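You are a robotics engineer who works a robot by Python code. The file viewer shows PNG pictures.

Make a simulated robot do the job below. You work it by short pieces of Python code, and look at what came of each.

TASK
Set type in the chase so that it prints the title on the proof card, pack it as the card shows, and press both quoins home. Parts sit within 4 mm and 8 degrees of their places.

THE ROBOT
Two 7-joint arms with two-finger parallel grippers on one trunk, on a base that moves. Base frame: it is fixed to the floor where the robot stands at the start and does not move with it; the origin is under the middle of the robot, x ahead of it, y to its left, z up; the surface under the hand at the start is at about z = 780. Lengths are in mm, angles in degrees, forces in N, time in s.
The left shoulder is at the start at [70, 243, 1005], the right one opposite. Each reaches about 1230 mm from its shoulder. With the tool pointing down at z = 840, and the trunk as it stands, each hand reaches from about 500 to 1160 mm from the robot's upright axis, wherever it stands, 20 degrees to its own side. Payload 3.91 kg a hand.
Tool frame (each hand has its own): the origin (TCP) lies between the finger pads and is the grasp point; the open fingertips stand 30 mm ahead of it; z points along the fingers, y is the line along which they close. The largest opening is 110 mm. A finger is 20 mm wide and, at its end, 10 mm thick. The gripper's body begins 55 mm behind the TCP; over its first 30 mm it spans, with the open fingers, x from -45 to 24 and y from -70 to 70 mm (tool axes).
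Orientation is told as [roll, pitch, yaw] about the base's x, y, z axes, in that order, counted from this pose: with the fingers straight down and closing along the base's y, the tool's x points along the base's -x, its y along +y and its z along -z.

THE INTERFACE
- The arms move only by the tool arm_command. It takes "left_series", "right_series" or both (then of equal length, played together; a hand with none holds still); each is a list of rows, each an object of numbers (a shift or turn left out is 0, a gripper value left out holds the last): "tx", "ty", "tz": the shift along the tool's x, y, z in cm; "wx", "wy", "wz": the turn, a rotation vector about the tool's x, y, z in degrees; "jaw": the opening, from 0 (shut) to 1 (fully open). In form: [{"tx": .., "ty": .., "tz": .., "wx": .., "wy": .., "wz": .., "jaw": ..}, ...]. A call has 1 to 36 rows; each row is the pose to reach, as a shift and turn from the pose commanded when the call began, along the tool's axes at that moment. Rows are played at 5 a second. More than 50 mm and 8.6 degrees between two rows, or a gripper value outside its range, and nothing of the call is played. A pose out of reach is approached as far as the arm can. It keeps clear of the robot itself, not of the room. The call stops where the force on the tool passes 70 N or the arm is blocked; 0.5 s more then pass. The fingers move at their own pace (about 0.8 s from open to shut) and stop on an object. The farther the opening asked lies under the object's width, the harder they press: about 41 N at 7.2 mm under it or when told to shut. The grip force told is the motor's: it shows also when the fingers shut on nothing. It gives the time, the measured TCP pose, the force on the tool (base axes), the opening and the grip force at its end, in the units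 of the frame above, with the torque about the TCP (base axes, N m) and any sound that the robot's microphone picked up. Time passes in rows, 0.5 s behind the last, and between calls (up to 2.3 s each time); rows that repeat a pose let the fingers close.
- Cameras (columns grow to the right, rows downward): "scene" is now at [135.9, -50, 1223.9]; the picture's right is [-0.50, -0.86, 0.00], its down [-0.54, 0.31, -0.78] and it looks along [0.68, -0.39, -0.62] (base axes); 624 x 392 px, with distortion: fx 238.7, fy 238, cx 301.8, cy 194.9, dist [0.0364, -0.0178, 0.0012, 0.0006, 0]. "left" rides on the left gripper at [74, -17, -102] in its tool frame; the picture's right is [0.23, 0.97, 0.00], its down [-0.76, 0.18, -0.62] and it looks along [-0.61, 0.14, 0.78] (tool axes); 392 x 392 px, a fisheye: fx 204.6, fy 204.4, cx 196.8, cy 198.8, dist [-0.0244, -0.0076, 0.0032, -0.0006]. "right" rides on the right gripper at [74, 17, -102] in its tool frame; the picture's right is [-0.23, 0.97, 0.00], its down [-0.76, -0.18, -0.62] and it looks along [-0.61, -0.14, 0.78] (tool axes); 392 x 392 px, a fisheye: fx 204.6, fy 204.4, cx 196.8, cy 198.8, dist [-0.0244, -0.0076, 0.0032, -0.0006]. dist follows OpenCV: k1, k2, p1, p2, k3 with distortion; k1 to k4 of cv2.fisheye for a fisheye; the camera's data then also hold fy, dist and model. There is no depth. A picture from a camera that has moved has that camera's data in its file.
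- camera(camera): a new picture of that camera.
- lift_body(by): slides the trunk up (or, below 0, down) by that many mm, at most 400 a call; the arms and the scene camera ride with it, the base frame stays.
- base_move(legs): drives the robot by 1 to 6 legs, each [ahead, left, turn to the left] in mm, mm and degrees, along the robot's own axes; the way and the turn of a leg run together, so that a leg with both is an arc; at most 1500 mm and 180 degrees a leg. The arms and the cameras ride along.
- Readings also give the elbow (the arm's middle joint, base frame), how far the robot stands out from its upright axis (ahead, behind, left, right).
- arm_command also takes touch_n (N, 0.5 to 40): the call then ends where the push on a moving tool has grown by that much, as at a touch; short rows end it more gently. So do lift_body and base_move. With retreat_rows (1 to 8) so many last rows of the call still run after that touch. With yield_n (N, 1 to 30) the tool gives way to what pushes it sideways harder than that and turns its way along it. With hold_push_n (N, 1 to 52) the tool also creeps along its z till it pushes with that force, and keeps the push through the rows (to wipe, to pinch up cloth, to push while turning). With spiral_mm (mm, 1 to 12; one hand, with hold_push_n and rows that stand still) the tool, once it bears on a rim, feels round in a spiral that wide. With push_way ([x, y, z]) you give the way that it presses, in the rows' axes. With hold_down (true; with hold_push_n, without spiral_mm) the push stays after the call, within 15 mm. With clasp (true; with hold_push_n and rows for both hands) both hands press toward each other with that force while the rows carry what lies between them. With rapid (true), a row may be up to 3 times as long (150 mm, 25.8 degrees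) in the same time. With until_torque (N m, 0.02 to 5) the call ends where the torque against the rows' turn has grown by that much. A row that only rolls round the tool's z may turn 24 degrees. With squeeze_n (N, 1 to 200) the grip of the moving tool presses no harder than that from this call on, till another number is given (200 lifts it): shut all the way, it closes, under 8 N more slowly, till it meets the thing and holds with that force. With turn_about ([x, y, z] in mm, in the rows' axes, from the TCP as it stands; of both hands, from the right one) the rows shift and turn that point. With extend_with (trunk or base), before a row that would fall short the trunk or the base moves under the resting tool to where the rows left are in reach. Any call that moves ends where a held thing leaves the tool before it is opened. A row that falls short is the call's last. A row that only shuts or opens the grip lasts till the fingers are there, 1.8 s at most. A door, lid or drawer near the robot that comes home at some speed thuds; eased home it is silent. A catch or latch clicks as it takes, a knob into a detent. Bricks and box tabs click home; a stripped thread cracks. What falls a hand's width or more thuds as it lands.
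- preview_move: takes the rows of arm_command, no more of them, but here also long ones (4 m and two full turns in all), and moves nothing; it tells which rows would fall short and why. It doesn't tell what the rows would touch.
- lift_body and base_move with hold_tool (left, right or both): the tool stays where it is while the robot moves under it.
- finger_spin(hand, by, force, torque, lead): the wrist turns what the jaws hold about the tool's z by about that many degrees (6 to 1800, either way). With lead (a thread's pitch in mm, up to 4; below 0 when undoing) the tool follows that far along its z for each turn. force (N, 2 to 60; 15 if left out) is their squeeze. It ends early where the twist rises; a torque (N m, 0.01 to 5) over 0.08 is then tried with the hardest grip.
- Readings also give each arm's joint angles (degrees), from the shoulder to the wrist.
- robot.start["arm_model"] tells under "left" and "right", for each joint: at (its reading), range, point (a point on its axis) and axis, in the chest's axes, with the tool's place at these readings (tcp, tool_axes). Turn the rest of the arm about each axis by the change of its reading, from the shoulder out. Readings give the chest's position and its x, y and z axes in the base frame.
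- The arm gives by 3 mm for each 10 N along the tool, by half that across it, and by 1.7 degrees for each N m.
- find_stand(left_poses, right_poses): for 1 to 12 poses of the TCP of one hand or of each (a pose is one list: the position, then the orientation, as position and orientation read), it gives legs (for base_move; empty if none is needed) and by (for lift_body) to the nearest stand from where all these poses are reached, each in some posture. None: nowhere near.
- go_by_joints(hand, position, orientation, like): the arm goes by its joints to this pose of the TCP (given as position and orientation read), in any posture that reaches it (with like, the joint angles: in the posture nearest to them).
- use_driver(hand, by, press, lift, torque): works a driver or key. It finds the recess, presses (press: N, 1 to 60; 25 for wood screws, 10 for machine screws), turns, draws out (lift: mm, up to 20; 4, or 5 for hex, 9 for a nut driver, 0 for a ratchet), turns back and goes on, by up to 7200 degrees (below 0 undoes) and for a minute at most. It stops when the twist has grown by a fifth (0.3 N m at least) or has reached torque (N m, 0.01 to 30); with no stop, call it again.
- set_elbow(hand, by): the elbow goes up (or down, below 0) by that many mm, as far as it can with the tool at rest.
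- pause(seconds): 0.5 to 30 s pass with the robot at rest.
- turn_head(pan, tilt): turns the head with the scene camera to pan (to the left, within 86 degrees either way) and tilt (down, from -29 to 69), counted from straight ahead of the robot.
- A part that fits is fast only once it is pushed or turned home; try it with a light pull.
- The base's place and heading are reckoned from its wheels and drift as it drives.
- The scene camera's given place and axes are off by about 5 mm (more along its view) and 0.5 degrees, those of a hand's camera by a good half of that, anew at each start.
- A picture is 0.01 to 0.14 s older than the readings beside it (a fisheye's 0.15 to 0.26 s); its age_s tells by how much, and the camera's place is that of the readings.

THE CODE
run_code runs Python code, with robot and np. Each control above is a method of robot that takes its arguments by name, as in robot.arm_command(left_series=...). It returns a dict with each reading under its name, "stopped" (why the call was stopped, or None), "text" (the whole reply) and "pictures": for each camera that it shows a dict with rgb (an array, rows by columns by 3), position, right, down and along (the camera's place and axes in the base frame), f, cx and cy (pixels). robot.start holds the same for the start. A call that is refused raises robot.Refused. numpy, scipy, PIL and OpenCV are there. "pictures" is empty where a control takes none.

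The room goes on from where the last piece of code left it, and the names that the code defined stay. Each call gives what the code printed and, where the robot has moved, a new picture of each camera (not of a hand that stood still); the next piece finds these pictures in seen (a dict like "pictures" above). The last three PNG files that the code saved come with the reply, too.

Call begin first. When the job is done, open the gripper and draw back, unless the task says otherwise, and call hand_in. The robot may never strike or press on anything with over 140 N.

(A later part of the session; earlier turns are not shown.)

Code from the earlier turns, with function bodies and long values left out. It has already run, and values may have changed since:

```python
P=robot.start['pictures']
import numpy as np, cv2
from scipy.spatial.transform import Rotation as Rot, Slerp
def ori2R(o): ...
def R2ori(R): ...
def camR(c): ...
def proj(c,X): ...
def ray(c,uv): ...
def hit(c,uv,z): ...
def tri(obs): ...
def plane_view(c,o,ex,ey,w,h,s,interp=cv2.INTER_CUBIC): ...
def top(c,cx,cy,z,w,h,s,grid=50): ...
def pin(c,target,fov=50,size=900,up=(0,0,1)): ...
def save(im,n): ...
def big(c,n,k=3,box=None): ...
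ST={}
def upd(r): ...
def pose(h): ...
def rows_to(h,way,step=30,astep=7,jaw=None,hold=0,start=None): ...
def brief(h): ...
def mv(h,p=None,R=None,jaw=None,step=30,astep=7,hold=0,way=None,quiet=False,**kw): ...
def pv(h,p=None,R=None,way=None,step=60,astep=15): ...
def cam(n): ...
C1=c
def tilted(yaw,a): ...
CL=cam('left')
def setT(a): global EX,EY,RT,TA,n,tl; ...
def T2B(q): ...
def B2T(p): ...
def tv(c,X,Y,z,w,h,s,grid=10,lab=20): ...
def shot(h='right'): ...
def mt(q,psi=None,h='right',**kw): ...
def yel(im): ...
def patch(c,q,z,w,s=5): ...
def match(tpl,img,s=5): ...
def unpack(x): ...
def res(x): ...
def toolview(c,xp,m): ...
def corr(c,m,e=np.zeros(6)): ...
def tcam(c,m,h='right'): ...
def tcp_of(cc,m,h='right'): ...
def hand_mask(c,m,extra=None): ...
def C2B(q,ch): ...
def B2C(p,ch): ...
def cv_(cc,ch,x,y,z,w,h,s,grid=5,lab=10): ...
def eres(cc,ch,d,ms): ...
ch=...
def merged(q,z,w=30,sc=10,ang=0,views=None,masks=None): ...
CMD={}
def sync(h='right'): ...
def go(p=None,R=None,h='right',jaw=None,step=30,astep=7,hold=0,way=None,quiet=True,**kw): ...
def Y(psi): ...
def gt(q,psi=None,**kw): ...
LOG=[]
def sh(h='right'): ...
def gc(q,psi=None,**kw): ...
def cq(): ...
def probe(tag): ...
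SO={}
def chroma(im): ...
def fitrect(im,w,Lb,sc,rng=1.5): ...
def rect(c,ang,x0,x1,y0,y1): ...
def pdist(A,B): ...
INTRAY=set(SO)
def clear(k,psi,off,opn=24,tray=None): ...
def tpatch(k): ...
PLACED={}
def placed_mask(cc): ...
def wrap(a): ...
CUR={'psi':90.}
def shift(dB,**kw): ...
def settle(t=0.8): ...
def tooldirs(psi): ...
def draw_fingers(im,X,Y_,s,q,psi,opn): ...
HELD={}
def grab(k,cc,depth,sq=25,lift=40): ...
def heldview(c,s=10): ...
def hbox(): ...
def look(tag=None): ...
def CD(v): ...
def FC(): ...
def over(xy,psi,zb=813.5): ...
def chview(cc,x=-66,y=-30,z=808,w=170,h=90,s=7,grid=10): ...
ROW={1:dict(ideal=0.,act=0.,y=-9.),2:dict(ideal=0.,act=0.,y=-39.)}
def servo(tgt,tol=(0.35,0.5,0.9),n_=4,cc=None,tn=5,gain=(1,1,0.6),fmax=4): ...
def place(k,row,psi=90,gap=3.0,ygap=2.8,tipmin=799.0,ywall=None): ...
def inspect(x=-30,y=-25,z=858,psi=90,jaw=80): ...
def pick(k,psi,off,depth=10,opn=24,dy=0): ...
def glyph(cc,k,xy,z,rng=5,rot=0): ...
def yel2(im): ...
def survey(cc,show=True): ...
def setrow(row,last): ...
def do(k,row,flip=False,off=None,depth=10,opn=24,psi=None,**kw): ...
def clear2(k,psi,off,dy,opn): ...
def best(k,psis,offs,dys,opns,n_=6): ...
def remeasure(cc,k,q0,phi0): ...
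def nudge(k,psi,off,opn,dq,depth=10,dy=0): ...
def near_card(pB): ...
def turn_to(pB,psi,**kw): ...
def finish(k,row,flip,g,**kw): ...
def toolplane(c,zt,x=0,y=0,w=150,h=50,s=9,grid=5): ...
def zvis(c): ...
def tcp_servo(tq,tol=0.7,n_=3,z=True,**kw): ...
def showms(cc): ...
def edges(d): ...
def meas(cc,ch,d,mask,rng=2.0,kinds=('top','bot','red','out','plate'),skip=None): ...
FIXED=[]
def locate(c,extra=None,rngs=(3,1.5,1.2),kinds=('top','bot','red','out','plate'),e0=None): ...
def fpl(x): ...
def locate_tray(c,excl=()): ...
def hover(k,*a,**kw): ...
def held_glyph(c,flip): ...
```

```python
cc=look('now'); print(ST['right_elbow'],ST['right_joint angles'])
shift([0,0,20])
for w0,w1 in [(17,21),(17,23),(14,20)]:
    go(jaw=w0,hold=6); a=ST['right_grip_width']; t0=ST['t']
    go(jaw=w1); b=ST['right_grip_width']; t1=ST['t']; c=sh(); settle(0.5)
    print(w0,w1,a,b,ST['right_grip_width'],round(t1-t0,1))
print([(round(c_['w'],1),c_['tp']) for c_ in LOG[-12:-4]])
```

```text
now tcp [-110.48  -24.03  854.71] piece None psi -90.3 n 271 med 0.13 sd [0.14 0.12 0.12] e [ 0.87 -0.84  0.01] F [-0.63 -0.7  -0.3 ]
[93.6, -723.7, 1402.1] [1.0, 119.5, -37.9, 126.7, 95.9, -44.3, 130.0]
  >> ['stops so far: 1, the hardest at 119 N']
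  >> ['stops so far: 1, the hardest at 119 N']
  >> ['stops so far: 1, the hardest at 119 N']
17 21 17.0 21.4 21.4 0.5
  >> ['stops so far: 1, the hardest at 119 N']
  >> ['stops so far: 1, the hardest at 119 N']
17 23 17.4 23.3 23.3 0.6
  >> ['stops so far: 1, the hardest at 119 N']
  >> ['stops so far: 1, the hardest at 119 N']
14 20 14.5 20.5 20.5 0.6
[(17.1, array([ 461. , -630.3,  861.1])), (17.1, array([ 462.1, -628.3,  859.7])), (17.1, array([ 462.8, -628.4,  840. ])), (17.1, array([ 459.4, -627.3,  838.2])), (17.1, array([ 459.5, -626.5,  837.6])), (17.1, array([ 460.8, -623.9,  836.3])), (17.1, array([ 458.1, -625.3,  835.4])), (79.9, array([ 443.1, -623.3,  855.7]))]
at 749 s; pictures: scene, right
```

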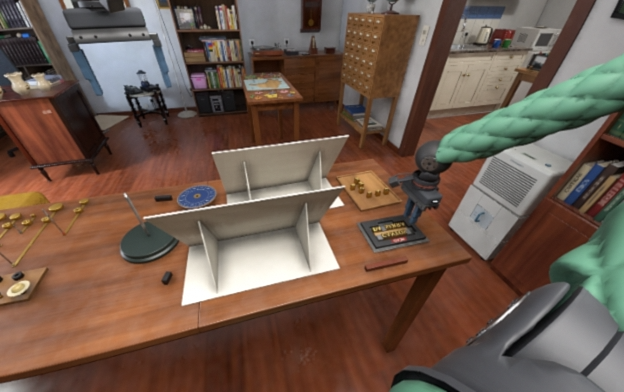

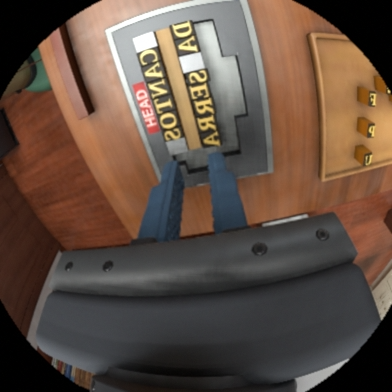

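```python
src=open('h6.py').read().replace("CMD={}","").replace("'right joints allow','left joints allow'","'right joints allow','left joints allow','stops so far: 1, the hardest at 119 N'")
exec(src)
go(jaw=0,hold=6,squeeze_n=15)
for x_ in (-54,-80):
    turn_to(C2B([x_,-64,852],ch),-90+ch[2],step=15,hold=1)
    cc=tcp_servo([x_,-64,843],step=5,n_=2)
    cc=tcp_servo([x_,-64,824],step=3,tn=3,n_=1); print(cc['q'])
    r=shift(CD([0,-56.2-cc['q'][1],0]),step=0.5,hold=2,touch_n=3.5); cc=look('pushed')
    shift(CD([0,-4,0]),step=2); shift([0,0,26],step=6)
cc=inspect(-110,-30,855,-90); survey(cc); save(chview(cc,-66,-35,810,160,84,9,10),'a')
```

```text
[-54.   -63.72 823.81]
t=760.5 right p=[490.1, -576.3, 824.4] o=[0.0, -0.1, -106.2] F=[1.6, -1.2, -0.4] M=[-0.03, -0.04, 0.04] w=0.1 gf=3.9 el=[135.3, -748.4, 1338.8] j=[-10.0, 112.4, -22.9, 125.4, 89.9, -50.2, 139.2] stop=stopped in row 18 (right hand): the force on the tool changed by as much as was asked; the commanded pose now lies on the row's line, as far along as the tool got
   >> right joints allow a turn about the tool's z of: [30.0, -310.0] | stops so far: 1, the hardest at 119 N | stopped in row 18 (right hand): the force on the tool changed by as much as was asked; the commanded pose now lies on the row's line, as far along as the tool got
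  pushed tcp [-53.6  -57.07 823.42] piece None psi -90.4 n 127 med 0.14 sd [0.09 0.15 0.18] e [ 0.7   1.6  -1.99] F [-0.71 -1.87 -0.4 ]
[-81.51 -64.45 825.96]
t=770.5 right p=[483.2, -602.5, 828.0] o=[0.1, -0.1, -106.2] F=[1.5, 0.5, 0.0] M=[-0.02, -0.08, 0.0] w=0.1 gf=4.0 el=[124.7, -743.2, 1354.6] j=[-6.6, 113.6, -27.8, 124.1, 92.0, -48.5, 135.2] stop=stopped in row 18 (right hand): the force on the tool changed by as much as was asked; the commanded pose now lies on the row's line, as far along as the tool got
   >> right joints allow a turn about the tool's z of: [80.0, -300.0] | stops so far: 1, the hardest at 119 N | stopped in row 18 (right hand): the force on the tool changed by as much as was asked; the commanded pose now lies on the row's line, as far along as the tool got
  pushed tcp [-80.48 -56.99 825.74] piece None psi -90.5 n 173 med 0.14 sd [0.1  0.13 0.19] e [ 0.73  0.34 -1.73] F [ 0.89 -1.3   0.  ]
C(-21.7,-8.9) A1(-35.7,-9.0) N(-50.6,-8.9) T(-65.4,-9.0) O(-79.7,-9.1) S1(-93.3,-8.9) D(-7.5,-40.2) A3(-21.8,-40.5) S2(-49.9,-39.2) E(-62.2,-39.1) R1(-76.1,-39.1) R2(-91.3,-39.1) A2(-106.4,-40.1)
at 774 s; pictures: scene, right, a.png
```

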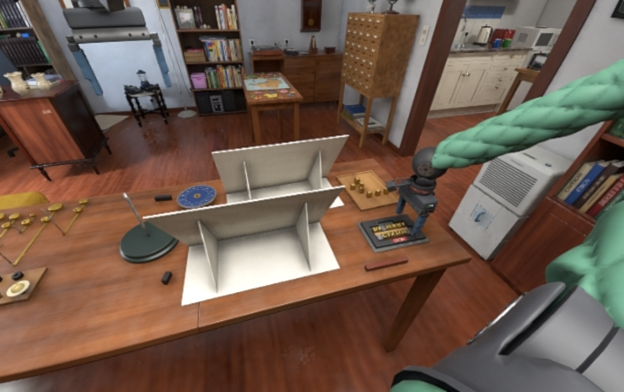

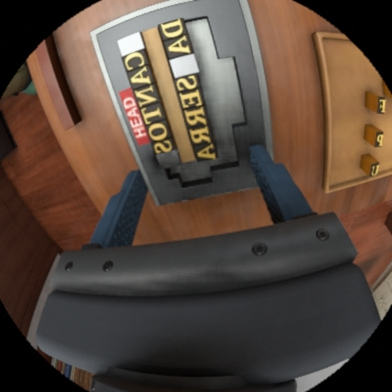

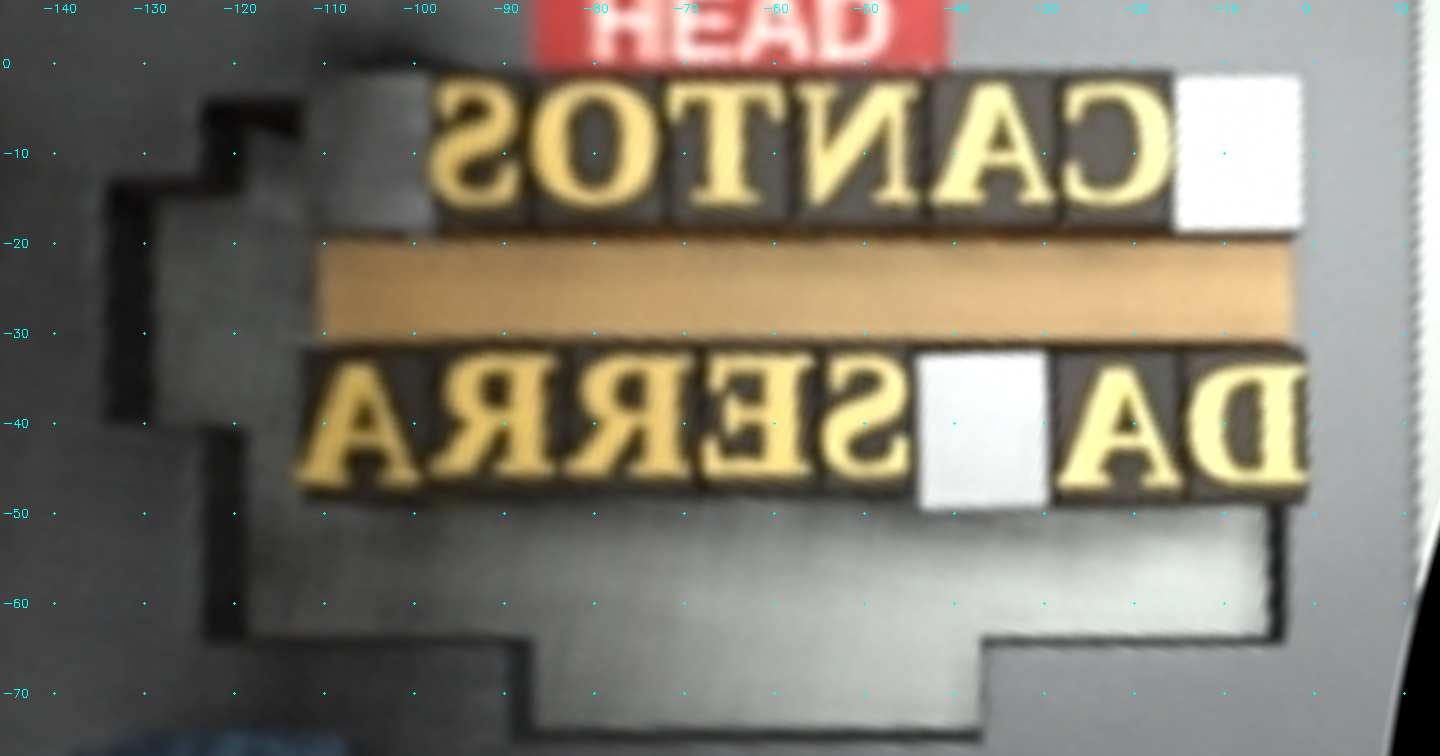

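```python
go(jaw=0,hold=6,squeeze_n=15)
turn_to(C2B([-104,-64,852],ch),-90+ch[2],step=15,hold=1)
cc=tcp_servo([-104,-64,843],step=5,n_=1)
for x_ in (-104,-31,-13):
    cc=tcp_servo([x_,-64,830.5],step=3 if x_==-104 else 5,tn=3,n_=2); print(cc['q'])
    r=shift(CD([0,-56.2-cc['q'][1],0]),step=0.5,hold=2,touch_n=3); cc=look('pushed')
    shift(CD([0,-6,0]),step=2)
shift([0,0,26],step=6)
cc=inspect(-110,-30,855,-90); survey(cc); save(chview(cc,-66,-35,810,160,84,9,10),'a')
```

```text
[-103.86  -63.75  830.01]
  pushed tcp [-103.67  -56.79  831.47] piece None psi -90.4 n 170 med 0.11 sd [0.12 0.13 0.2 ] e [ 1.01  0.78 -0.75] F [ 0.25 -3.05 -0.8 ]
[-31.26 -63.76 829.67]
  pushed tcp [-32.18 -57.19 830.55] piece None psi -90.4 n 104 med 0.13 sd [0.11 0.13 0.22] e [ 0.15  0.63 -1.74] F [ 1.02  0.08 -0.7 ]
[-12.39 -63.77 830.26]
  pushed tcp [-12.37 -57.09 831.18] piece None psi -90.5 n 97 med 0.11 sd [0.14 0.12 0.27] e [ 1.12  0.42 -1.93] F [ 0.18 -0.26 -0.1 ]
C(-21.7,-8.9) A1(-35.8,-9.0) N(-50.7,-8.9) T(-65.4,-9.0) O(-79.7,-9.1) S1(-93.3,-8.9) D(-7.4,-39.1) A3(-21.9,-39.1) S2(-49.9,-39.2) E(-62.3,-39.1) R1(-76.1,-39.1) R2(-91.4,-39.1) A2(-106.6,-39.0)
at 808 s; pictures: scene, a.png
```

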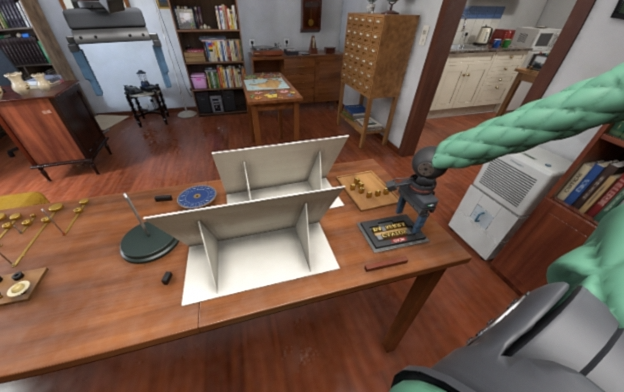

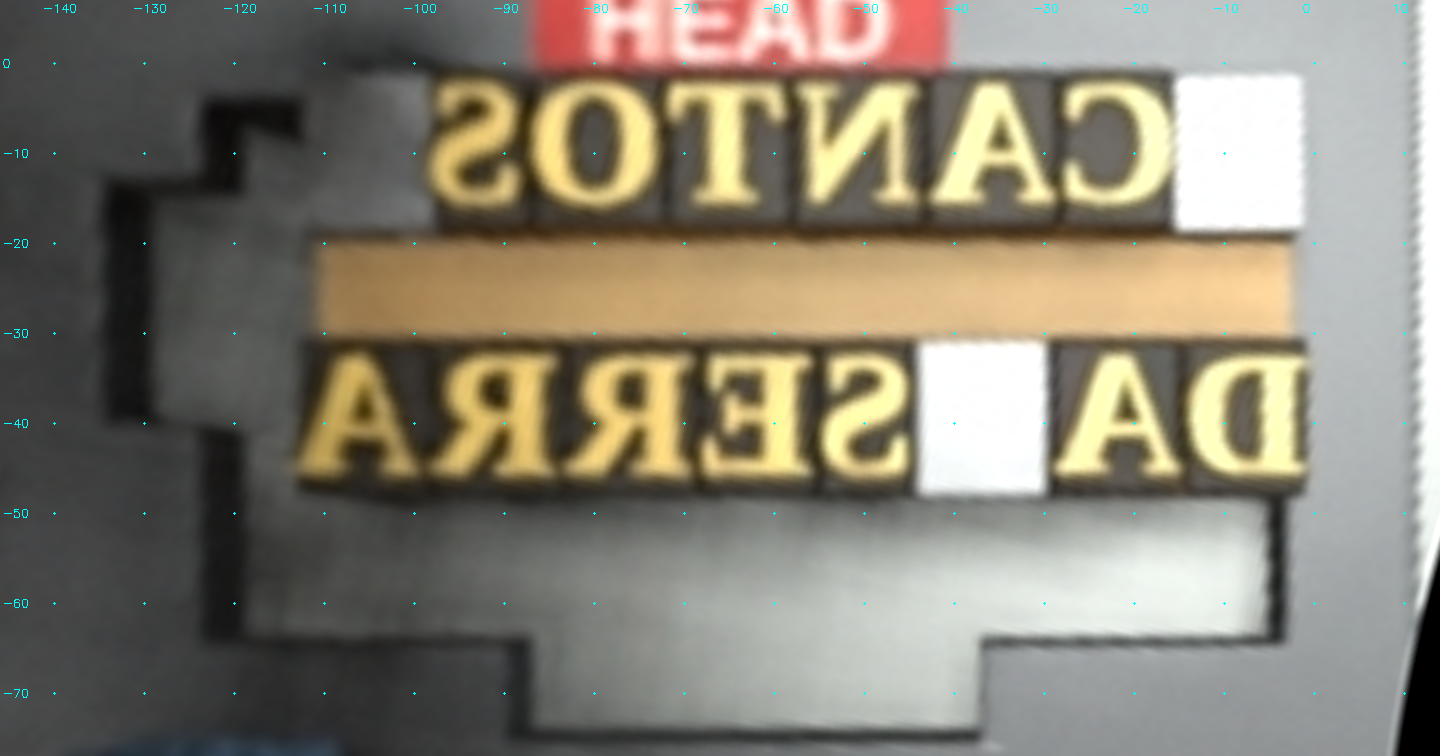

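```python
FIXED[:]=['C','A1','N','T','O','D','A3','S2','E','R1']
shift([0,0,12])
pv('right',T2B([-426,-488.3,865]),Y(-90.8))
turn_to(T2B([-426,-488.3,865]),-90.8,jaw=40,step=20)
shift([0,0,-27],step=8,hold=3,quiet=False); c=sh(); print(zvis(c),c['tp'])
save(toolplane(c,zvis(c)-796,x=55,w=160,h=50,s=9),'a')
```

```text
every row is in reach
t=811.9 right p=[366.1, -536.2, 838.3] o=[0.0, 0.3, -105.5] F=[-0.1, 0.6, 0.1] M=[-0.01, 0.02, 0.03] w=39.8 gf=0.0 el=[86.5, -720.6, 1411.1] j=[2.3, 120.6, -43.2, 140.2, 80.4, -41.1, 147.2] stop=None
   >> right joints allow a turn about the tool's z of: [20.0, -340.0] | stops so far: 1, the hardest at 119 N
837.0982467505438 [ 366.1 -536.2  838.3]
at 812 s; pictures: scene, right, a.png
```

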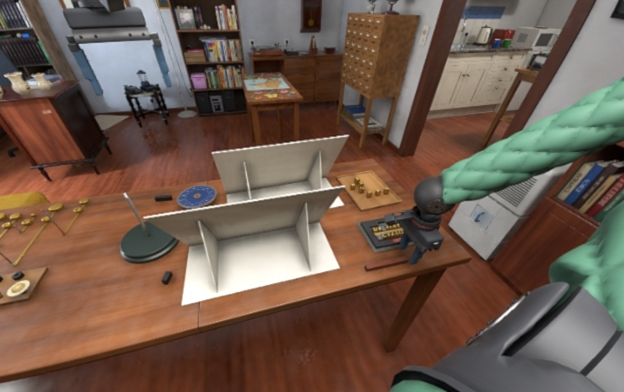

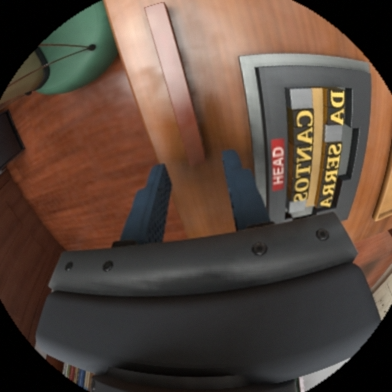

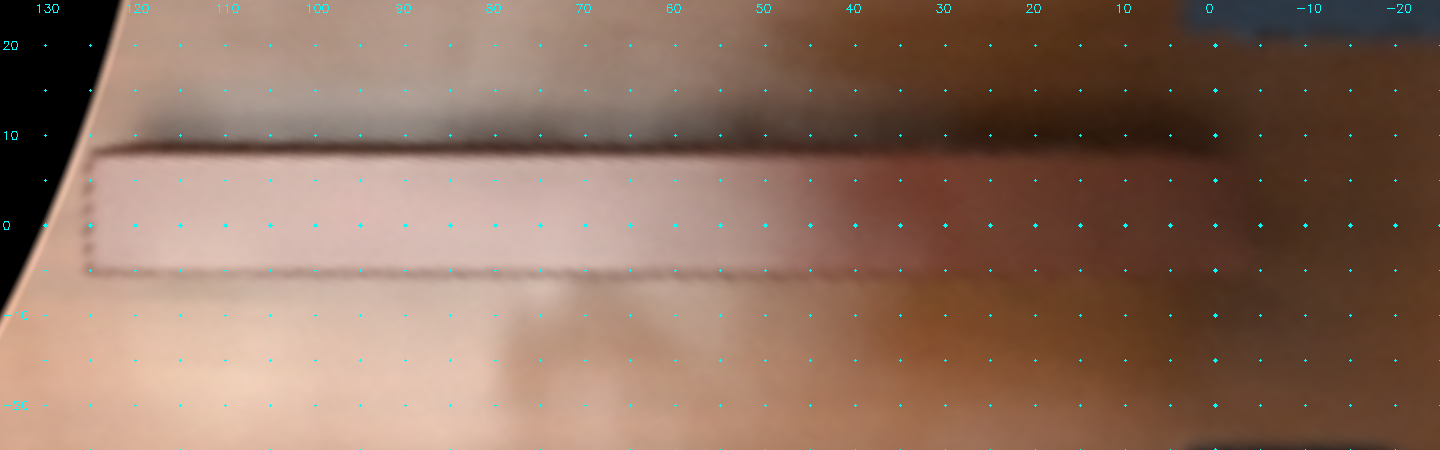

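```python
Rc_=CMD['right'][1]; zc=(zvis(c)+c['tp'][2])/2
r=shift(Rc_@np.array([0.3,1.3,0])+[0,0,818.8-zc],step=4,hold=2,touch_n=4,jaw=30)
cl=locate(sh()); print(cl['q'],cl['n'],cl['e'])
go(jaw=0,hold=6,squeeze_n=40,quiet=False); c2=sh(); cl=locate(c2); zg=cl['q'][2]; print(zg,zvis(c2),c2['tp'],cl['n'],cl['sd'])
shift([0,0,10],step=3,hold=3,quiet=False); c3=sh(); settle(2); c4=sh()
save(np.vstack([toolplane(c_,zg-796,x=55,w=160,h=36) for c_ in (c2,c3,c4)]),'a')
```

```text
[-47.65  73.66 816.68] 175 [ 1.61  1.15 -1.6  -0.02 -0.19 -0.45]
t=815.5 right p=[366.3, -535.7, 819.5] o=[-0.4, -0.2, -105.5] F=[0.3, 0.9, 0.8] M=[0.0, 0.04, 0.03] w=12.8 gf=40.8 el=[96.5, -731.0, 1388.9] j=[0.1, 118.6, -42.2, 139.3, 78.1, -41.8, 148.9] stop=None
   >> right joints allow a turn about the tool's z of: [20.0, -360.0] | stops so far: 1, the hardest at 119 N
816.5171445670316 818.919014832564 [ 366.3 -535.7  819.5] 182 [0.09 0.2  0.31]
t=817.0 right p=[368.0, -536.1, 828.5] o=[-0.4, -0.2, -105.5] F=[-0.5, 0.9, -0.2] M=[-0.04, -0.02, -0.02] w=12.8 gf=40.8 el=[95.2, -725.5, 1401.3] j=[0.9, 119.7, -42.1, 139.5, 80.0, -41.7, 147.7] stop=None
   >> right joints allow a turn about the tool's z of: [20.0, -350.0] | stops so far: 1, the hardest at 119 N
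at 819 s; pictures: scene, right, a.png
```

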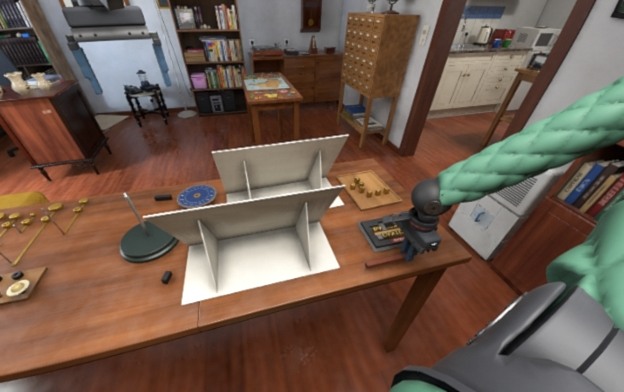

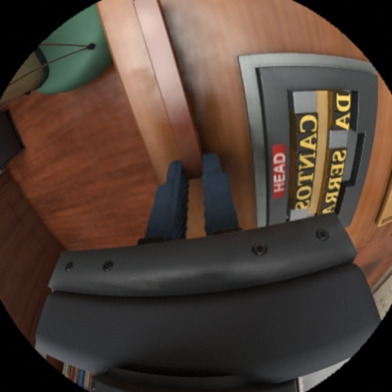

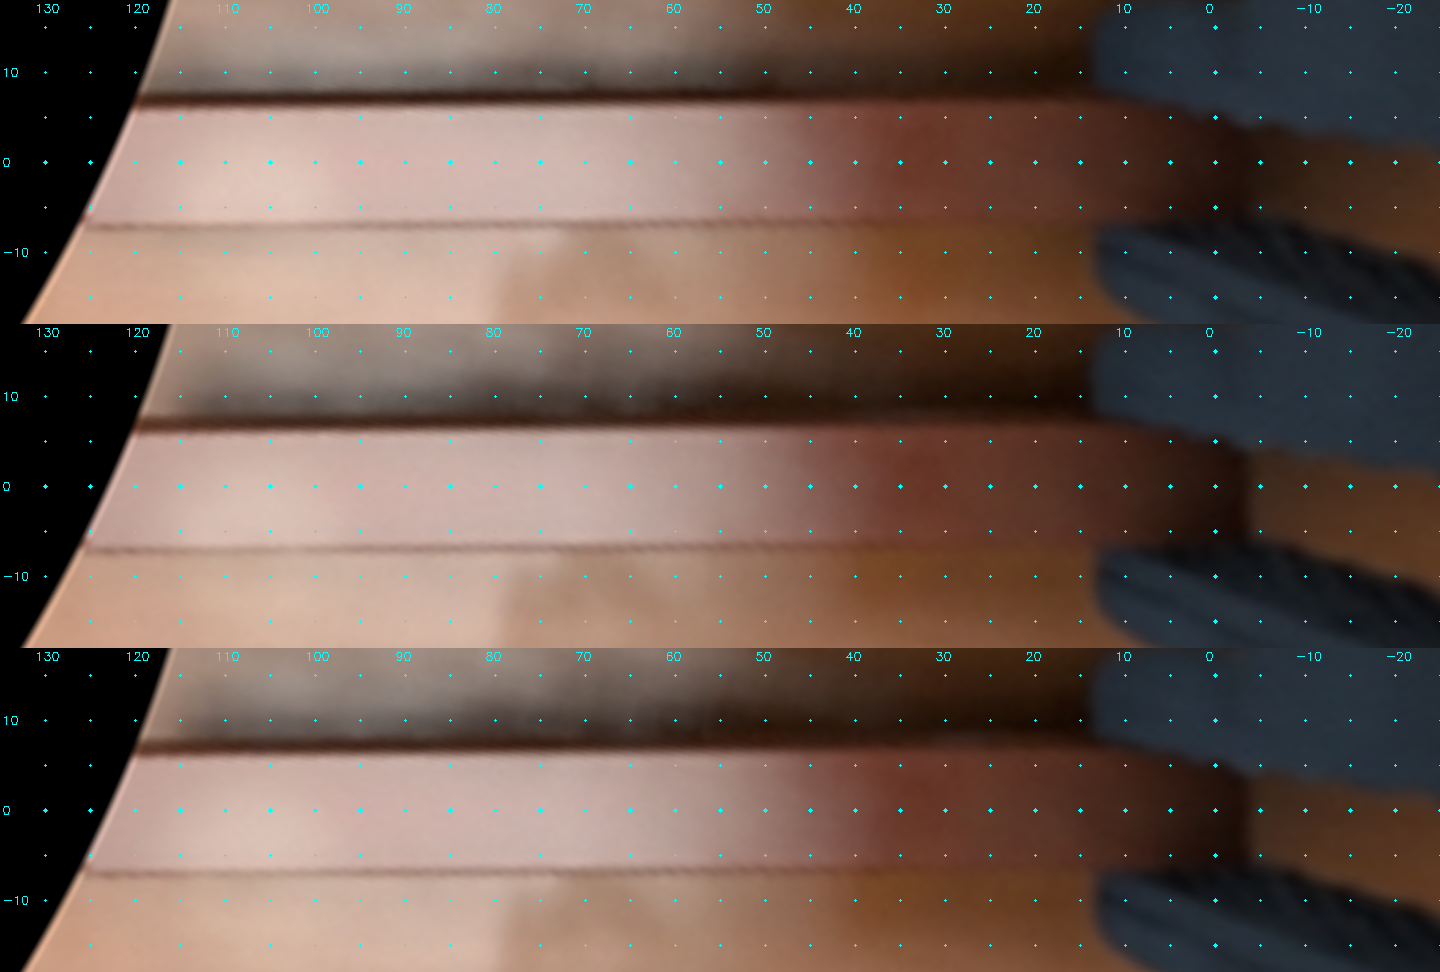

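```python
HELD.update(k='foot',x=61,top=21.3,H=16,w=130,L=14)
def ends(cc,tag=''):
    P_=B2C(cc['pB']+np.array([[-4,0,37.3],[126,0,37.3]])@cc['RB'].T,ch); print(tag,'tcp',cc['q'],'near',P_[0],'far',P_[1],'F',FC(),'M',ST['right_moment']); return P_
shift([0,0,40],step=8)
Rt=Y(-90+ch[2])@Rot.from_euler('y',-3,degrees=True).as_matrix(); CUR['psi']=-90+ch[2]
go(C2B([-128,-58.5,868],ch),Rt,step=12,hold=2)
cc=look(); P_=ends(cc,'over')
def fixyaw(cc,P_):
    a=np.degrees(np.arctan2(P_[1,1]-P_[0,1],P_[1,0]-P_[0,0]))
    return Rot.from_euler('z',-a,degrees=True).as_matrix()@CMD['right'][1]
go(CMD['right'][0]+CD([-4.5-P_[1,0],-58.5-P_[0,1],813-P_[1,2]]),fixyaw(cc,P_),step=4,hold=3); cc=look(); P_=ends(cc,'above letters')
save(chview(cc,-66,-50,P_[:,2].mean()+16,170,60,8,10),'a')
```

```text
over tcp [-129.44  -57.49  866.72] near [-135.44  -57.29  829.69] far [ -5.63 -58.01 822.69] F [-0.18  0.26 -0.3 ] M [-0.01, 0.0, 0.03]
above letters tcp [-126.28  -58.91  856.86] near [-132.31  -58.78  819.84] far [ -2.51 -59.57 812.72] F [ 0.49  0.45 -0.4 ] M [-0.01, -0.02, 0.01]
at 825 s; pictures: scene, right, a.png
```

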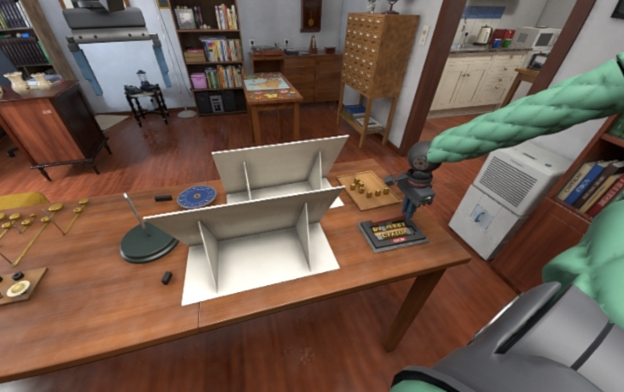

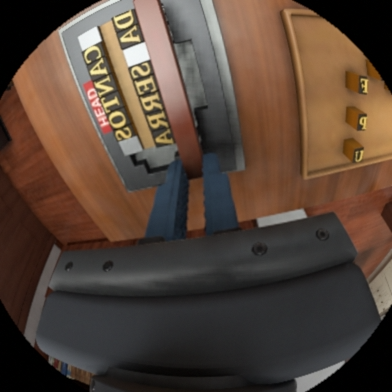

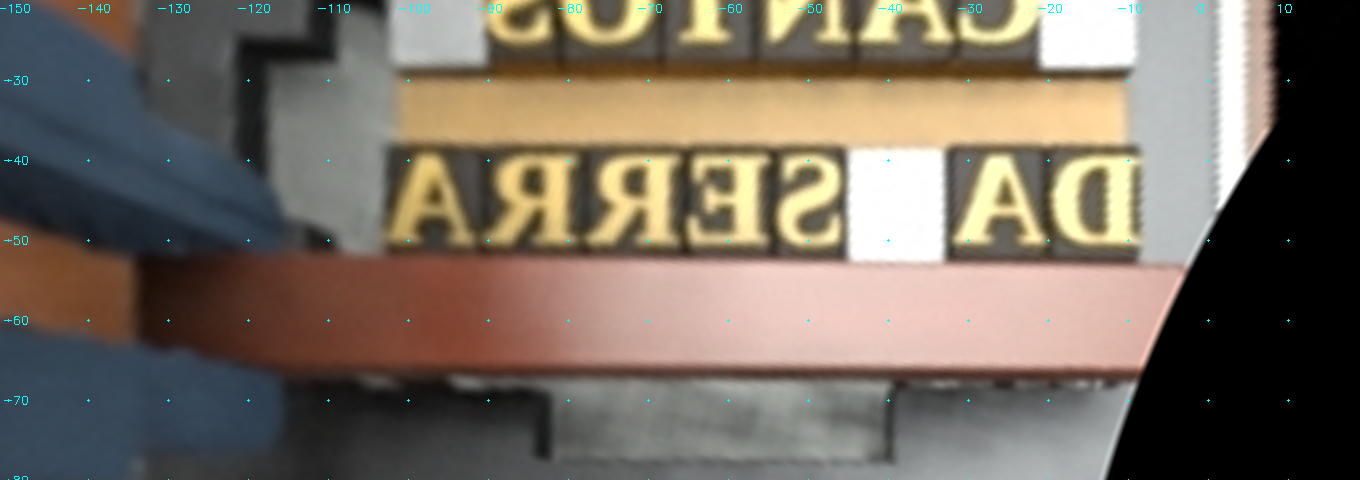

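```python
def ends(cc,tag=''):
    P_=B2C(cc['pB']+np.array([[-4,0.2,37.3],[126,-0.3,37.3]])@cc['RB'].T,ch); print(tag,'tcp',cc['q'],'near',P_[0],'far',P_[1],'F',FC(),'M',ST['right_moment']); return P_
r=shift(CD([-4.5-P_[1,0],0.8,801-P_[1,2]]),step=2,hold=3,touch_n=2.5); cc=look(); P_=ends(cc,'low')
for it in range(3):
    ey_=-56.4-P_[1,1]
    if abs(ey_)<0.45: break
    r=shift(CD([0,ey_,0]),step=0.6,hold=3,touch_n=2.5); cc=look(); P_=ends(cc,'y')
r=shift(CD([0,0,793.5-P_[1,2]]),step=1,hold=3,touch_n=2.0); cc=look(); P_=ends(cc,'dip')
save(chview(cc,-66,-50,P_[:,2].mean()+16,170,60,8,10),'a')
```

```text
low tcp [-128.89  -58.26  844.1 ] near [-134.93  -58.26  807.07] far [ -5.12 -58.44 799.94] F [-0.32  0.01 -0.5 ] M [0.03, -0.04, 0.0]
y tcp [-129.02  -55.88  844.2 ] near [-134.99  -55.84  807.17] far [ -5.17 -56.08 800.3 ] F [-0.03  0.1  -0.4 ] M [-0.02, 0.01, -0.01]
dip tcp [-128.03  -56.5   838.16] near [-134.03  -56.47  801.13] far [ -4.22 -56.62 794.12] F [ 0.22  0.69 -0.5 ] M [-0.01, 0.0, 0.01]
at 831 s; pictures: scene, right, a.png
```

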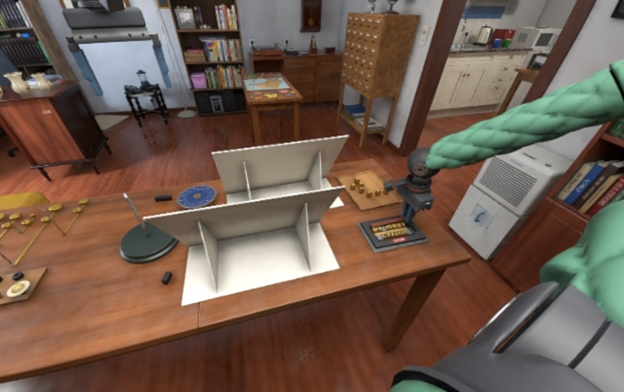

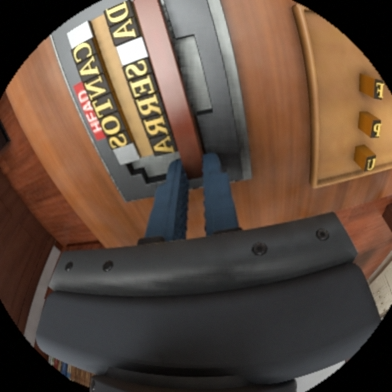

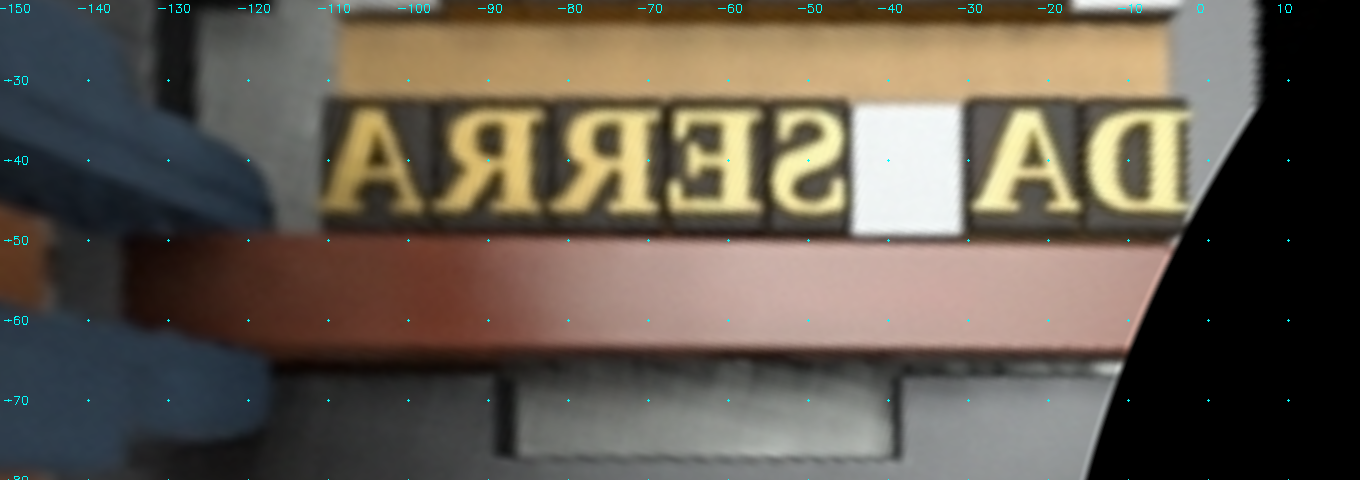

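```python
r=shift(CD([5.5,0,-0.5]),step=0.4,hold=2,touch_n=2.5); cc=look(); P_=ends(cc,'wall')
```

```text
t=834.0 right p=[470.8, -643.8, 839.0] o=[-0.3, -3.1, -106.0] F=[0.7, -0.3, 0.1] M=[0.01, -0.02, -0.01] w=12.8 gf=41.5 el=[113.3, -740.2, 1369.5] j=[-2.8, 115.7, -33.0, 122.2, 93.1, -49.1, 130.9] stop=stopped in row 13 (right hand): the force on the tool changed by as much as was asked; the commanded pose now lies on the row's line, as far along as the tool got
   >> right joints allow a turn about the tool's z of: [40.0, -300.0] | stops so far: 1, the hardest at 119 N | stopped in row 13 (right hand): the force on the tool changed by as much as was asked; the commanded pose now lies on the row's line, as far along as the tool got
wall tcp [-124.54  -56.88  837.62] near [-130.56  -56.9   800.59] far [ -0.75 -57.01 793.56] F [-0.1  -0.76  0.1 ] M [0.01, -0.02, -0.01]
at 834 s; pictures: scene, right
```

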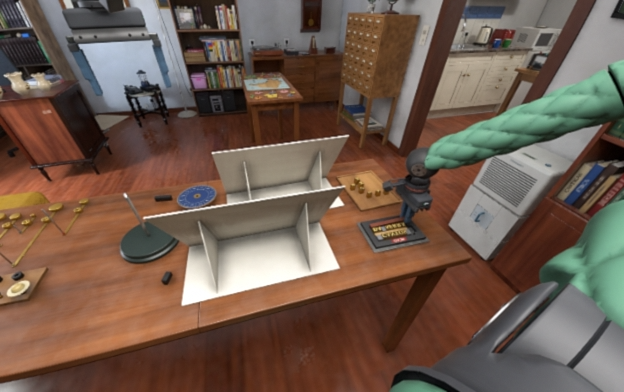

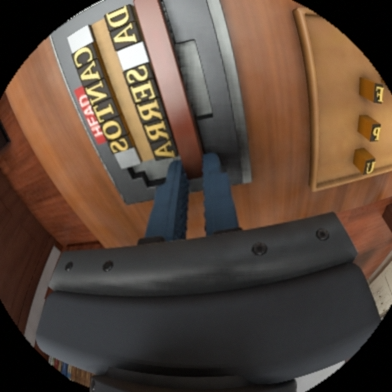

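```python
p0,R0_=CMD['right']; piv=np.array([126,0,37.3]); way=[]
for i in range(1,11):
    Ri=R0_@Rot.from_euler('y',3.1*i/10,degrees=True).as_matrix(); way.append((p0+R0_@piv-Ri@piv+CD([0.3*i/10,0.3*i/10,0]),Ri))
r=go(way=way,hold=3,touch_n=3); cc=look(); P_=ends(cc,'level')
save(chview(cc,-66,-50,P_[:,2].mean()+16,170,60,8,10),'a')
```

```text
level tcp [-126.75  -55.74  829.7 ] near [-130.66  -55.85  792.39] far [ -0.66 -55.46 792.69] F [0.41 0.01 0.8 ] M [-0.02, -0.04, -0.01]
at 837 s; pictures: scene, right, a.png
```

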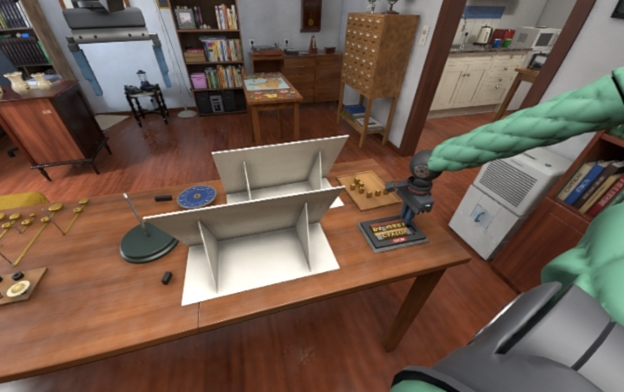

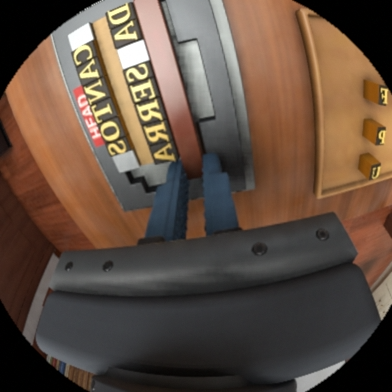

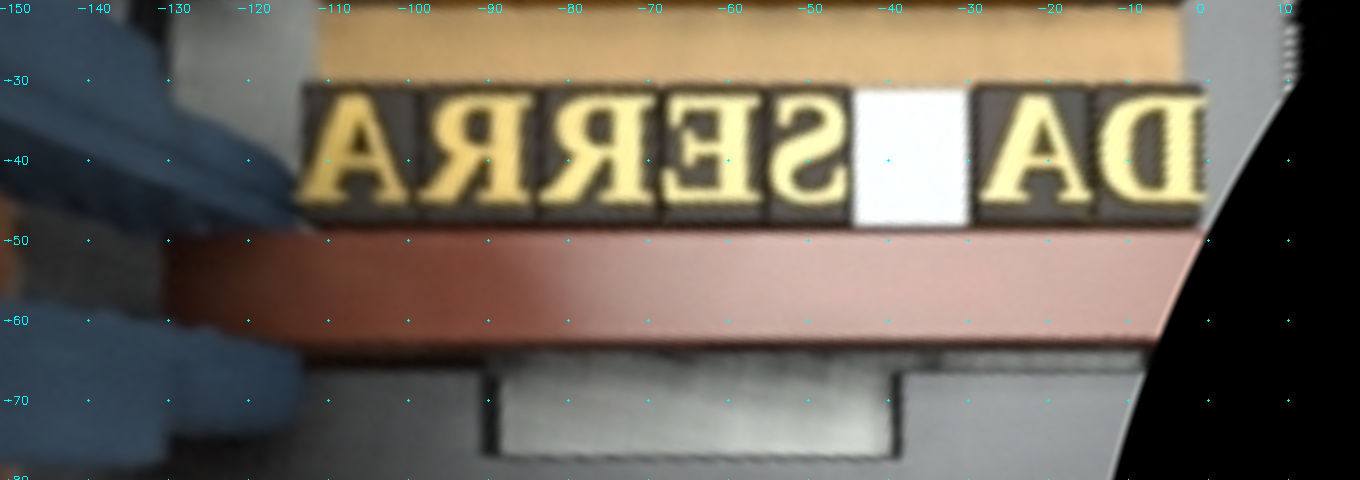

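```python
r=shift(CD([0,-0.3,-1.0]),step=0.5,hold=2,touch_n=2.5); cc=look(); P_=ends(cc,'low')
go(jaw=22,hold=4,quiet=False); HELD.clear(); PLACED['foot']=(-65.6,-56,130,14,802.5)
shift([0,0,24],step=4)
cc=inspect(-110,-40,855,-90); survey(cc); save(chview(cc,-66,-40,802.3,160,90,9,10),'a')
```

```text
t=837.8 right p=[469.5, -646.7, 831.6] o=[-0.1, 0.2, -105.8] F=[0.9, 1.6, 0.0] M=[0.09, -0.02, -0.02] w=12.8 gf=40.8 el=[103.3, -742.4, 1364.5] j=[-0.9, 114.8, -35.5, 121.3, 96.0, -46.8, 127.0] stop=stopped in row 3 (right hand): the force on the tool changed by as much as was asked; the commanded pose now lies on the row's line, as far along as the tool got
   >> right joints allow a turn about the tool's z of: [90.0, -300.0] | stops so far: 1, the hardest at 119 N | stopped in row 3 (right hand): the force on the tool changed by as much as was asked; the commanded pose now lies on the row's line, as far along as the tool got
low tcp [-127.4   -55.62  829.78] near [-131.24  -55.76  792.46] far [ -1.24 -55.42 793.02] F [ 1.79 -0.42  0.  ] M [0.09, -0.02, -0.02]
t=839.1 right p=[469.6, -647.1, 831.7] o=[-0.2, 0.3, -105.8] F=[0.9, -0.5, -0.2] M=[0.02, 0.0, -0.03] w=21.8 gf=0.1 el=[103.3, -742.4, 1364.5] j=[-0.9, 114.8, -35.4, 121.2, 96.1, -46.9, 126.8] stop=None
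   >> right joints allow a turn about the tool's z of: [90.0, -300.0] | stops so far: 1, the hardest at 119 N
C(-21.7,-8.9) A1(-35.7,-9.0) N(-50.6,-8.9) T(-65.4,-9.0) O(-79.7,-9.2) S1(-93.2,-8.9) D(-7.4,-39.1) A3(-21.8,-39.1) S2(-50.0,-39.2) E(-62.3,-39.1) R1(-76.1,-39.1) R2(-91.3,-39.2) A2(-106.5,-39.0)
at 842 s; pictures: scene, right, a.png
```

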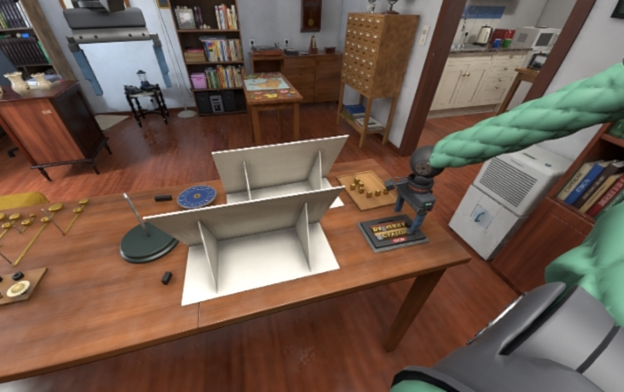

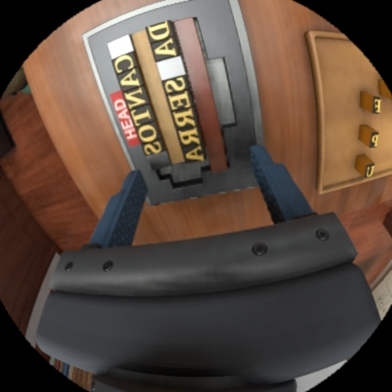

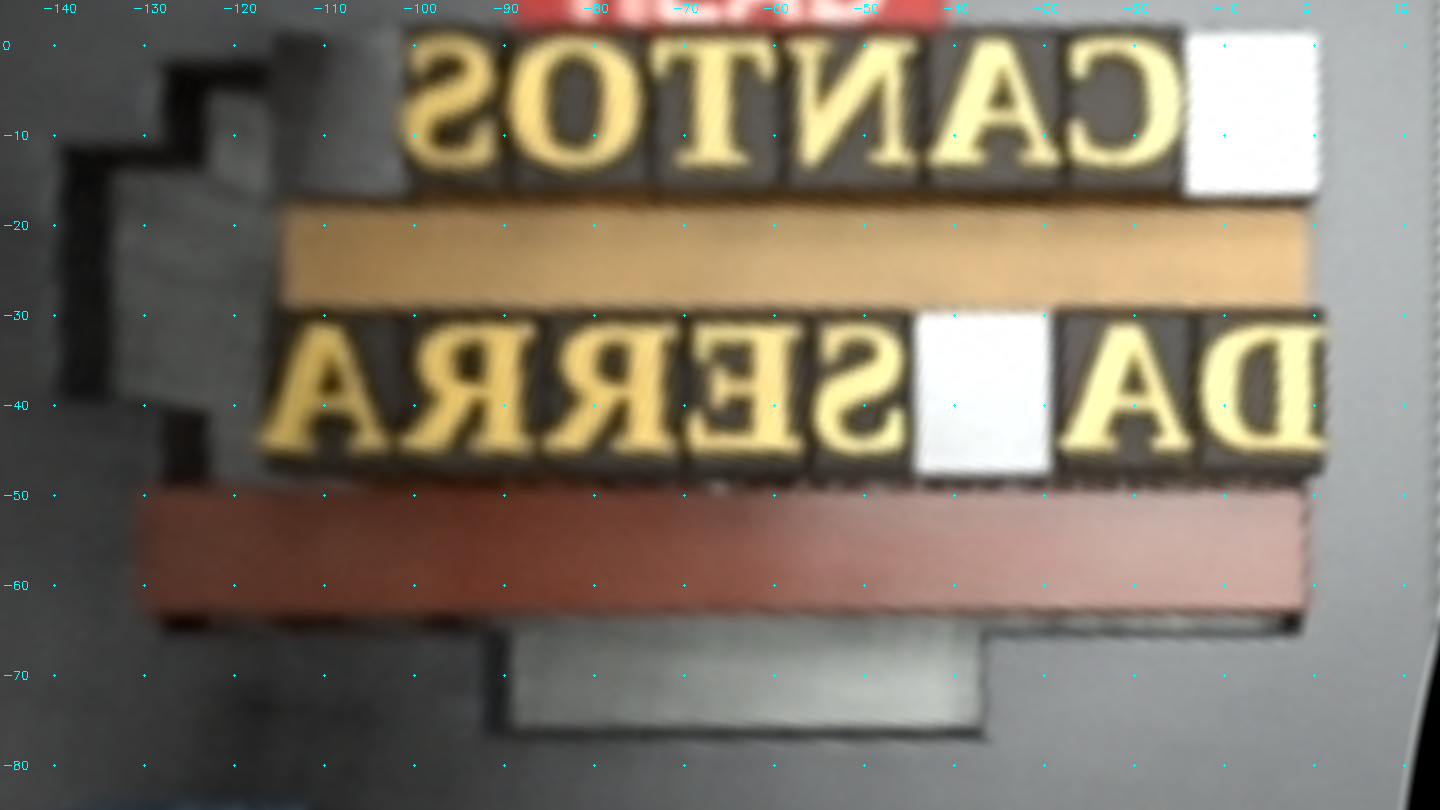

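```python
PLACED['foot']=(-65.7,-56.2,130,14,802.5)
s0=P['scene']; s1=cam('scene')
for nm,uv in {'c1 TL':(305/3,437/3),'c1 TR':(1060/3,365/3),'c2 TL':(590/3,286/3),'c2 TR':(1063/3,252/3)}.items(): print(nm,B2T(hit(s0,uv,1048)))
for nm,uv in {'c1 TL':(143,216.5),'c1 TR':(344,187),'c2 TL':(211,151.5),'c2 TR':(348,135)}.items(): print(nm,B2T(hit(s1,uv,1048)))
print('c2TL',[B2T(x) if i==0 else x for i,x in enumerate(tri([(s0,(590/3,286/3)),(s1,(211,151.5)),(C1,(130,97))]))])
print('rod',[B2T(x) if i==0 else x for i,x in enumerate(tri([(s0,(278/3,420/3)),(s1,(125,193)),(CL,(269,125)),(C1,(23,120))]))])
AM=robot.start['arm_model']
def fk(h,j=None,st=None):
    st=st or ST; a=AM[h]; j=st[h+'_joint angles'] if j is None else j
    Rw=np.eye(3); tw=np.zeros(3); pts=[]
    for i in range(7):
        p=np.array(a['point'][i]); pts.append(Rw@p+tw)
        Ri=Rot.from_rotvec(np.radians(j[i]-a['at'][i])*np.array(a['axis'][i])).as_matrix()
        tw=tw+Rw@(p-Ri@p); Rw=Rw@Ri
    pts.append(Rw@np.array(a['tcp'])+tw)
    return np.array(pts)@np.array(st['chest axes'])+st['chest position']
upd(robot.pause(seconds=0.5)); print(fk('right'),ST['right_position']); print(fk('left'),ST['left_position'])
big(s1,'a',3)
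```

```text
c1 TL [ 195.2  -560.62 1048.  ]
c1 TR [-228.66 -547.24 1048.  ]
c2 TL [  68.98 -802.48 1048.  ]
c2 TR [-348.63 -797.96 1048.  ]
c1 TL [ 195.05 -561.73 1048.  ]
c1 TR [-225.37 -547.07 1048.  ]
c2 TL [  72.84 -805.93 1048.  ]
c2 TR [-350.16 -805.41 1048.  ]
c2TL [array([  69.36, -794.39, 1051.78]), [2.123232921981209, 2.699370731051699, 0.7059112579747888]]
rod [array([ 300.36, -754.73,  980.47]), [2.9858608816275365, 3.446872652417943, 1.324722670679683, 4.921542126955366]]
[[  71.61 -156.31 1156.87]
 [  71.63 -242.91 1156.96]
 [  70.58 -387.1  1231.52]
 [  98.56 -733.4  1386.4 ]
 [ 223.46 -720.42 1280.83]
 [ 452.34 -623.39 1049.73]
 [ 452.65 -623.7   994.72]
 [ 453.18 -624.45  859.7 ]] [458.6, -627.8, 854.3]
[[  71.6   155.4  1156.69]
 [  71.59  242.   1156.7 ]
 [ 210.03  307.77 1209.95]
 [ 546.02  427.35 1342.12]
 [ 632.58  295.48 1387.17]
 [ 748.77  -15.71 1456.9 ]
 [ 749.24  -16.18 1401.9 ]
 [ 750.6   -17.33 1266.89]] [759.3, -19.7, 1260.2]
at 842 s; pictures: scene, a.png
```

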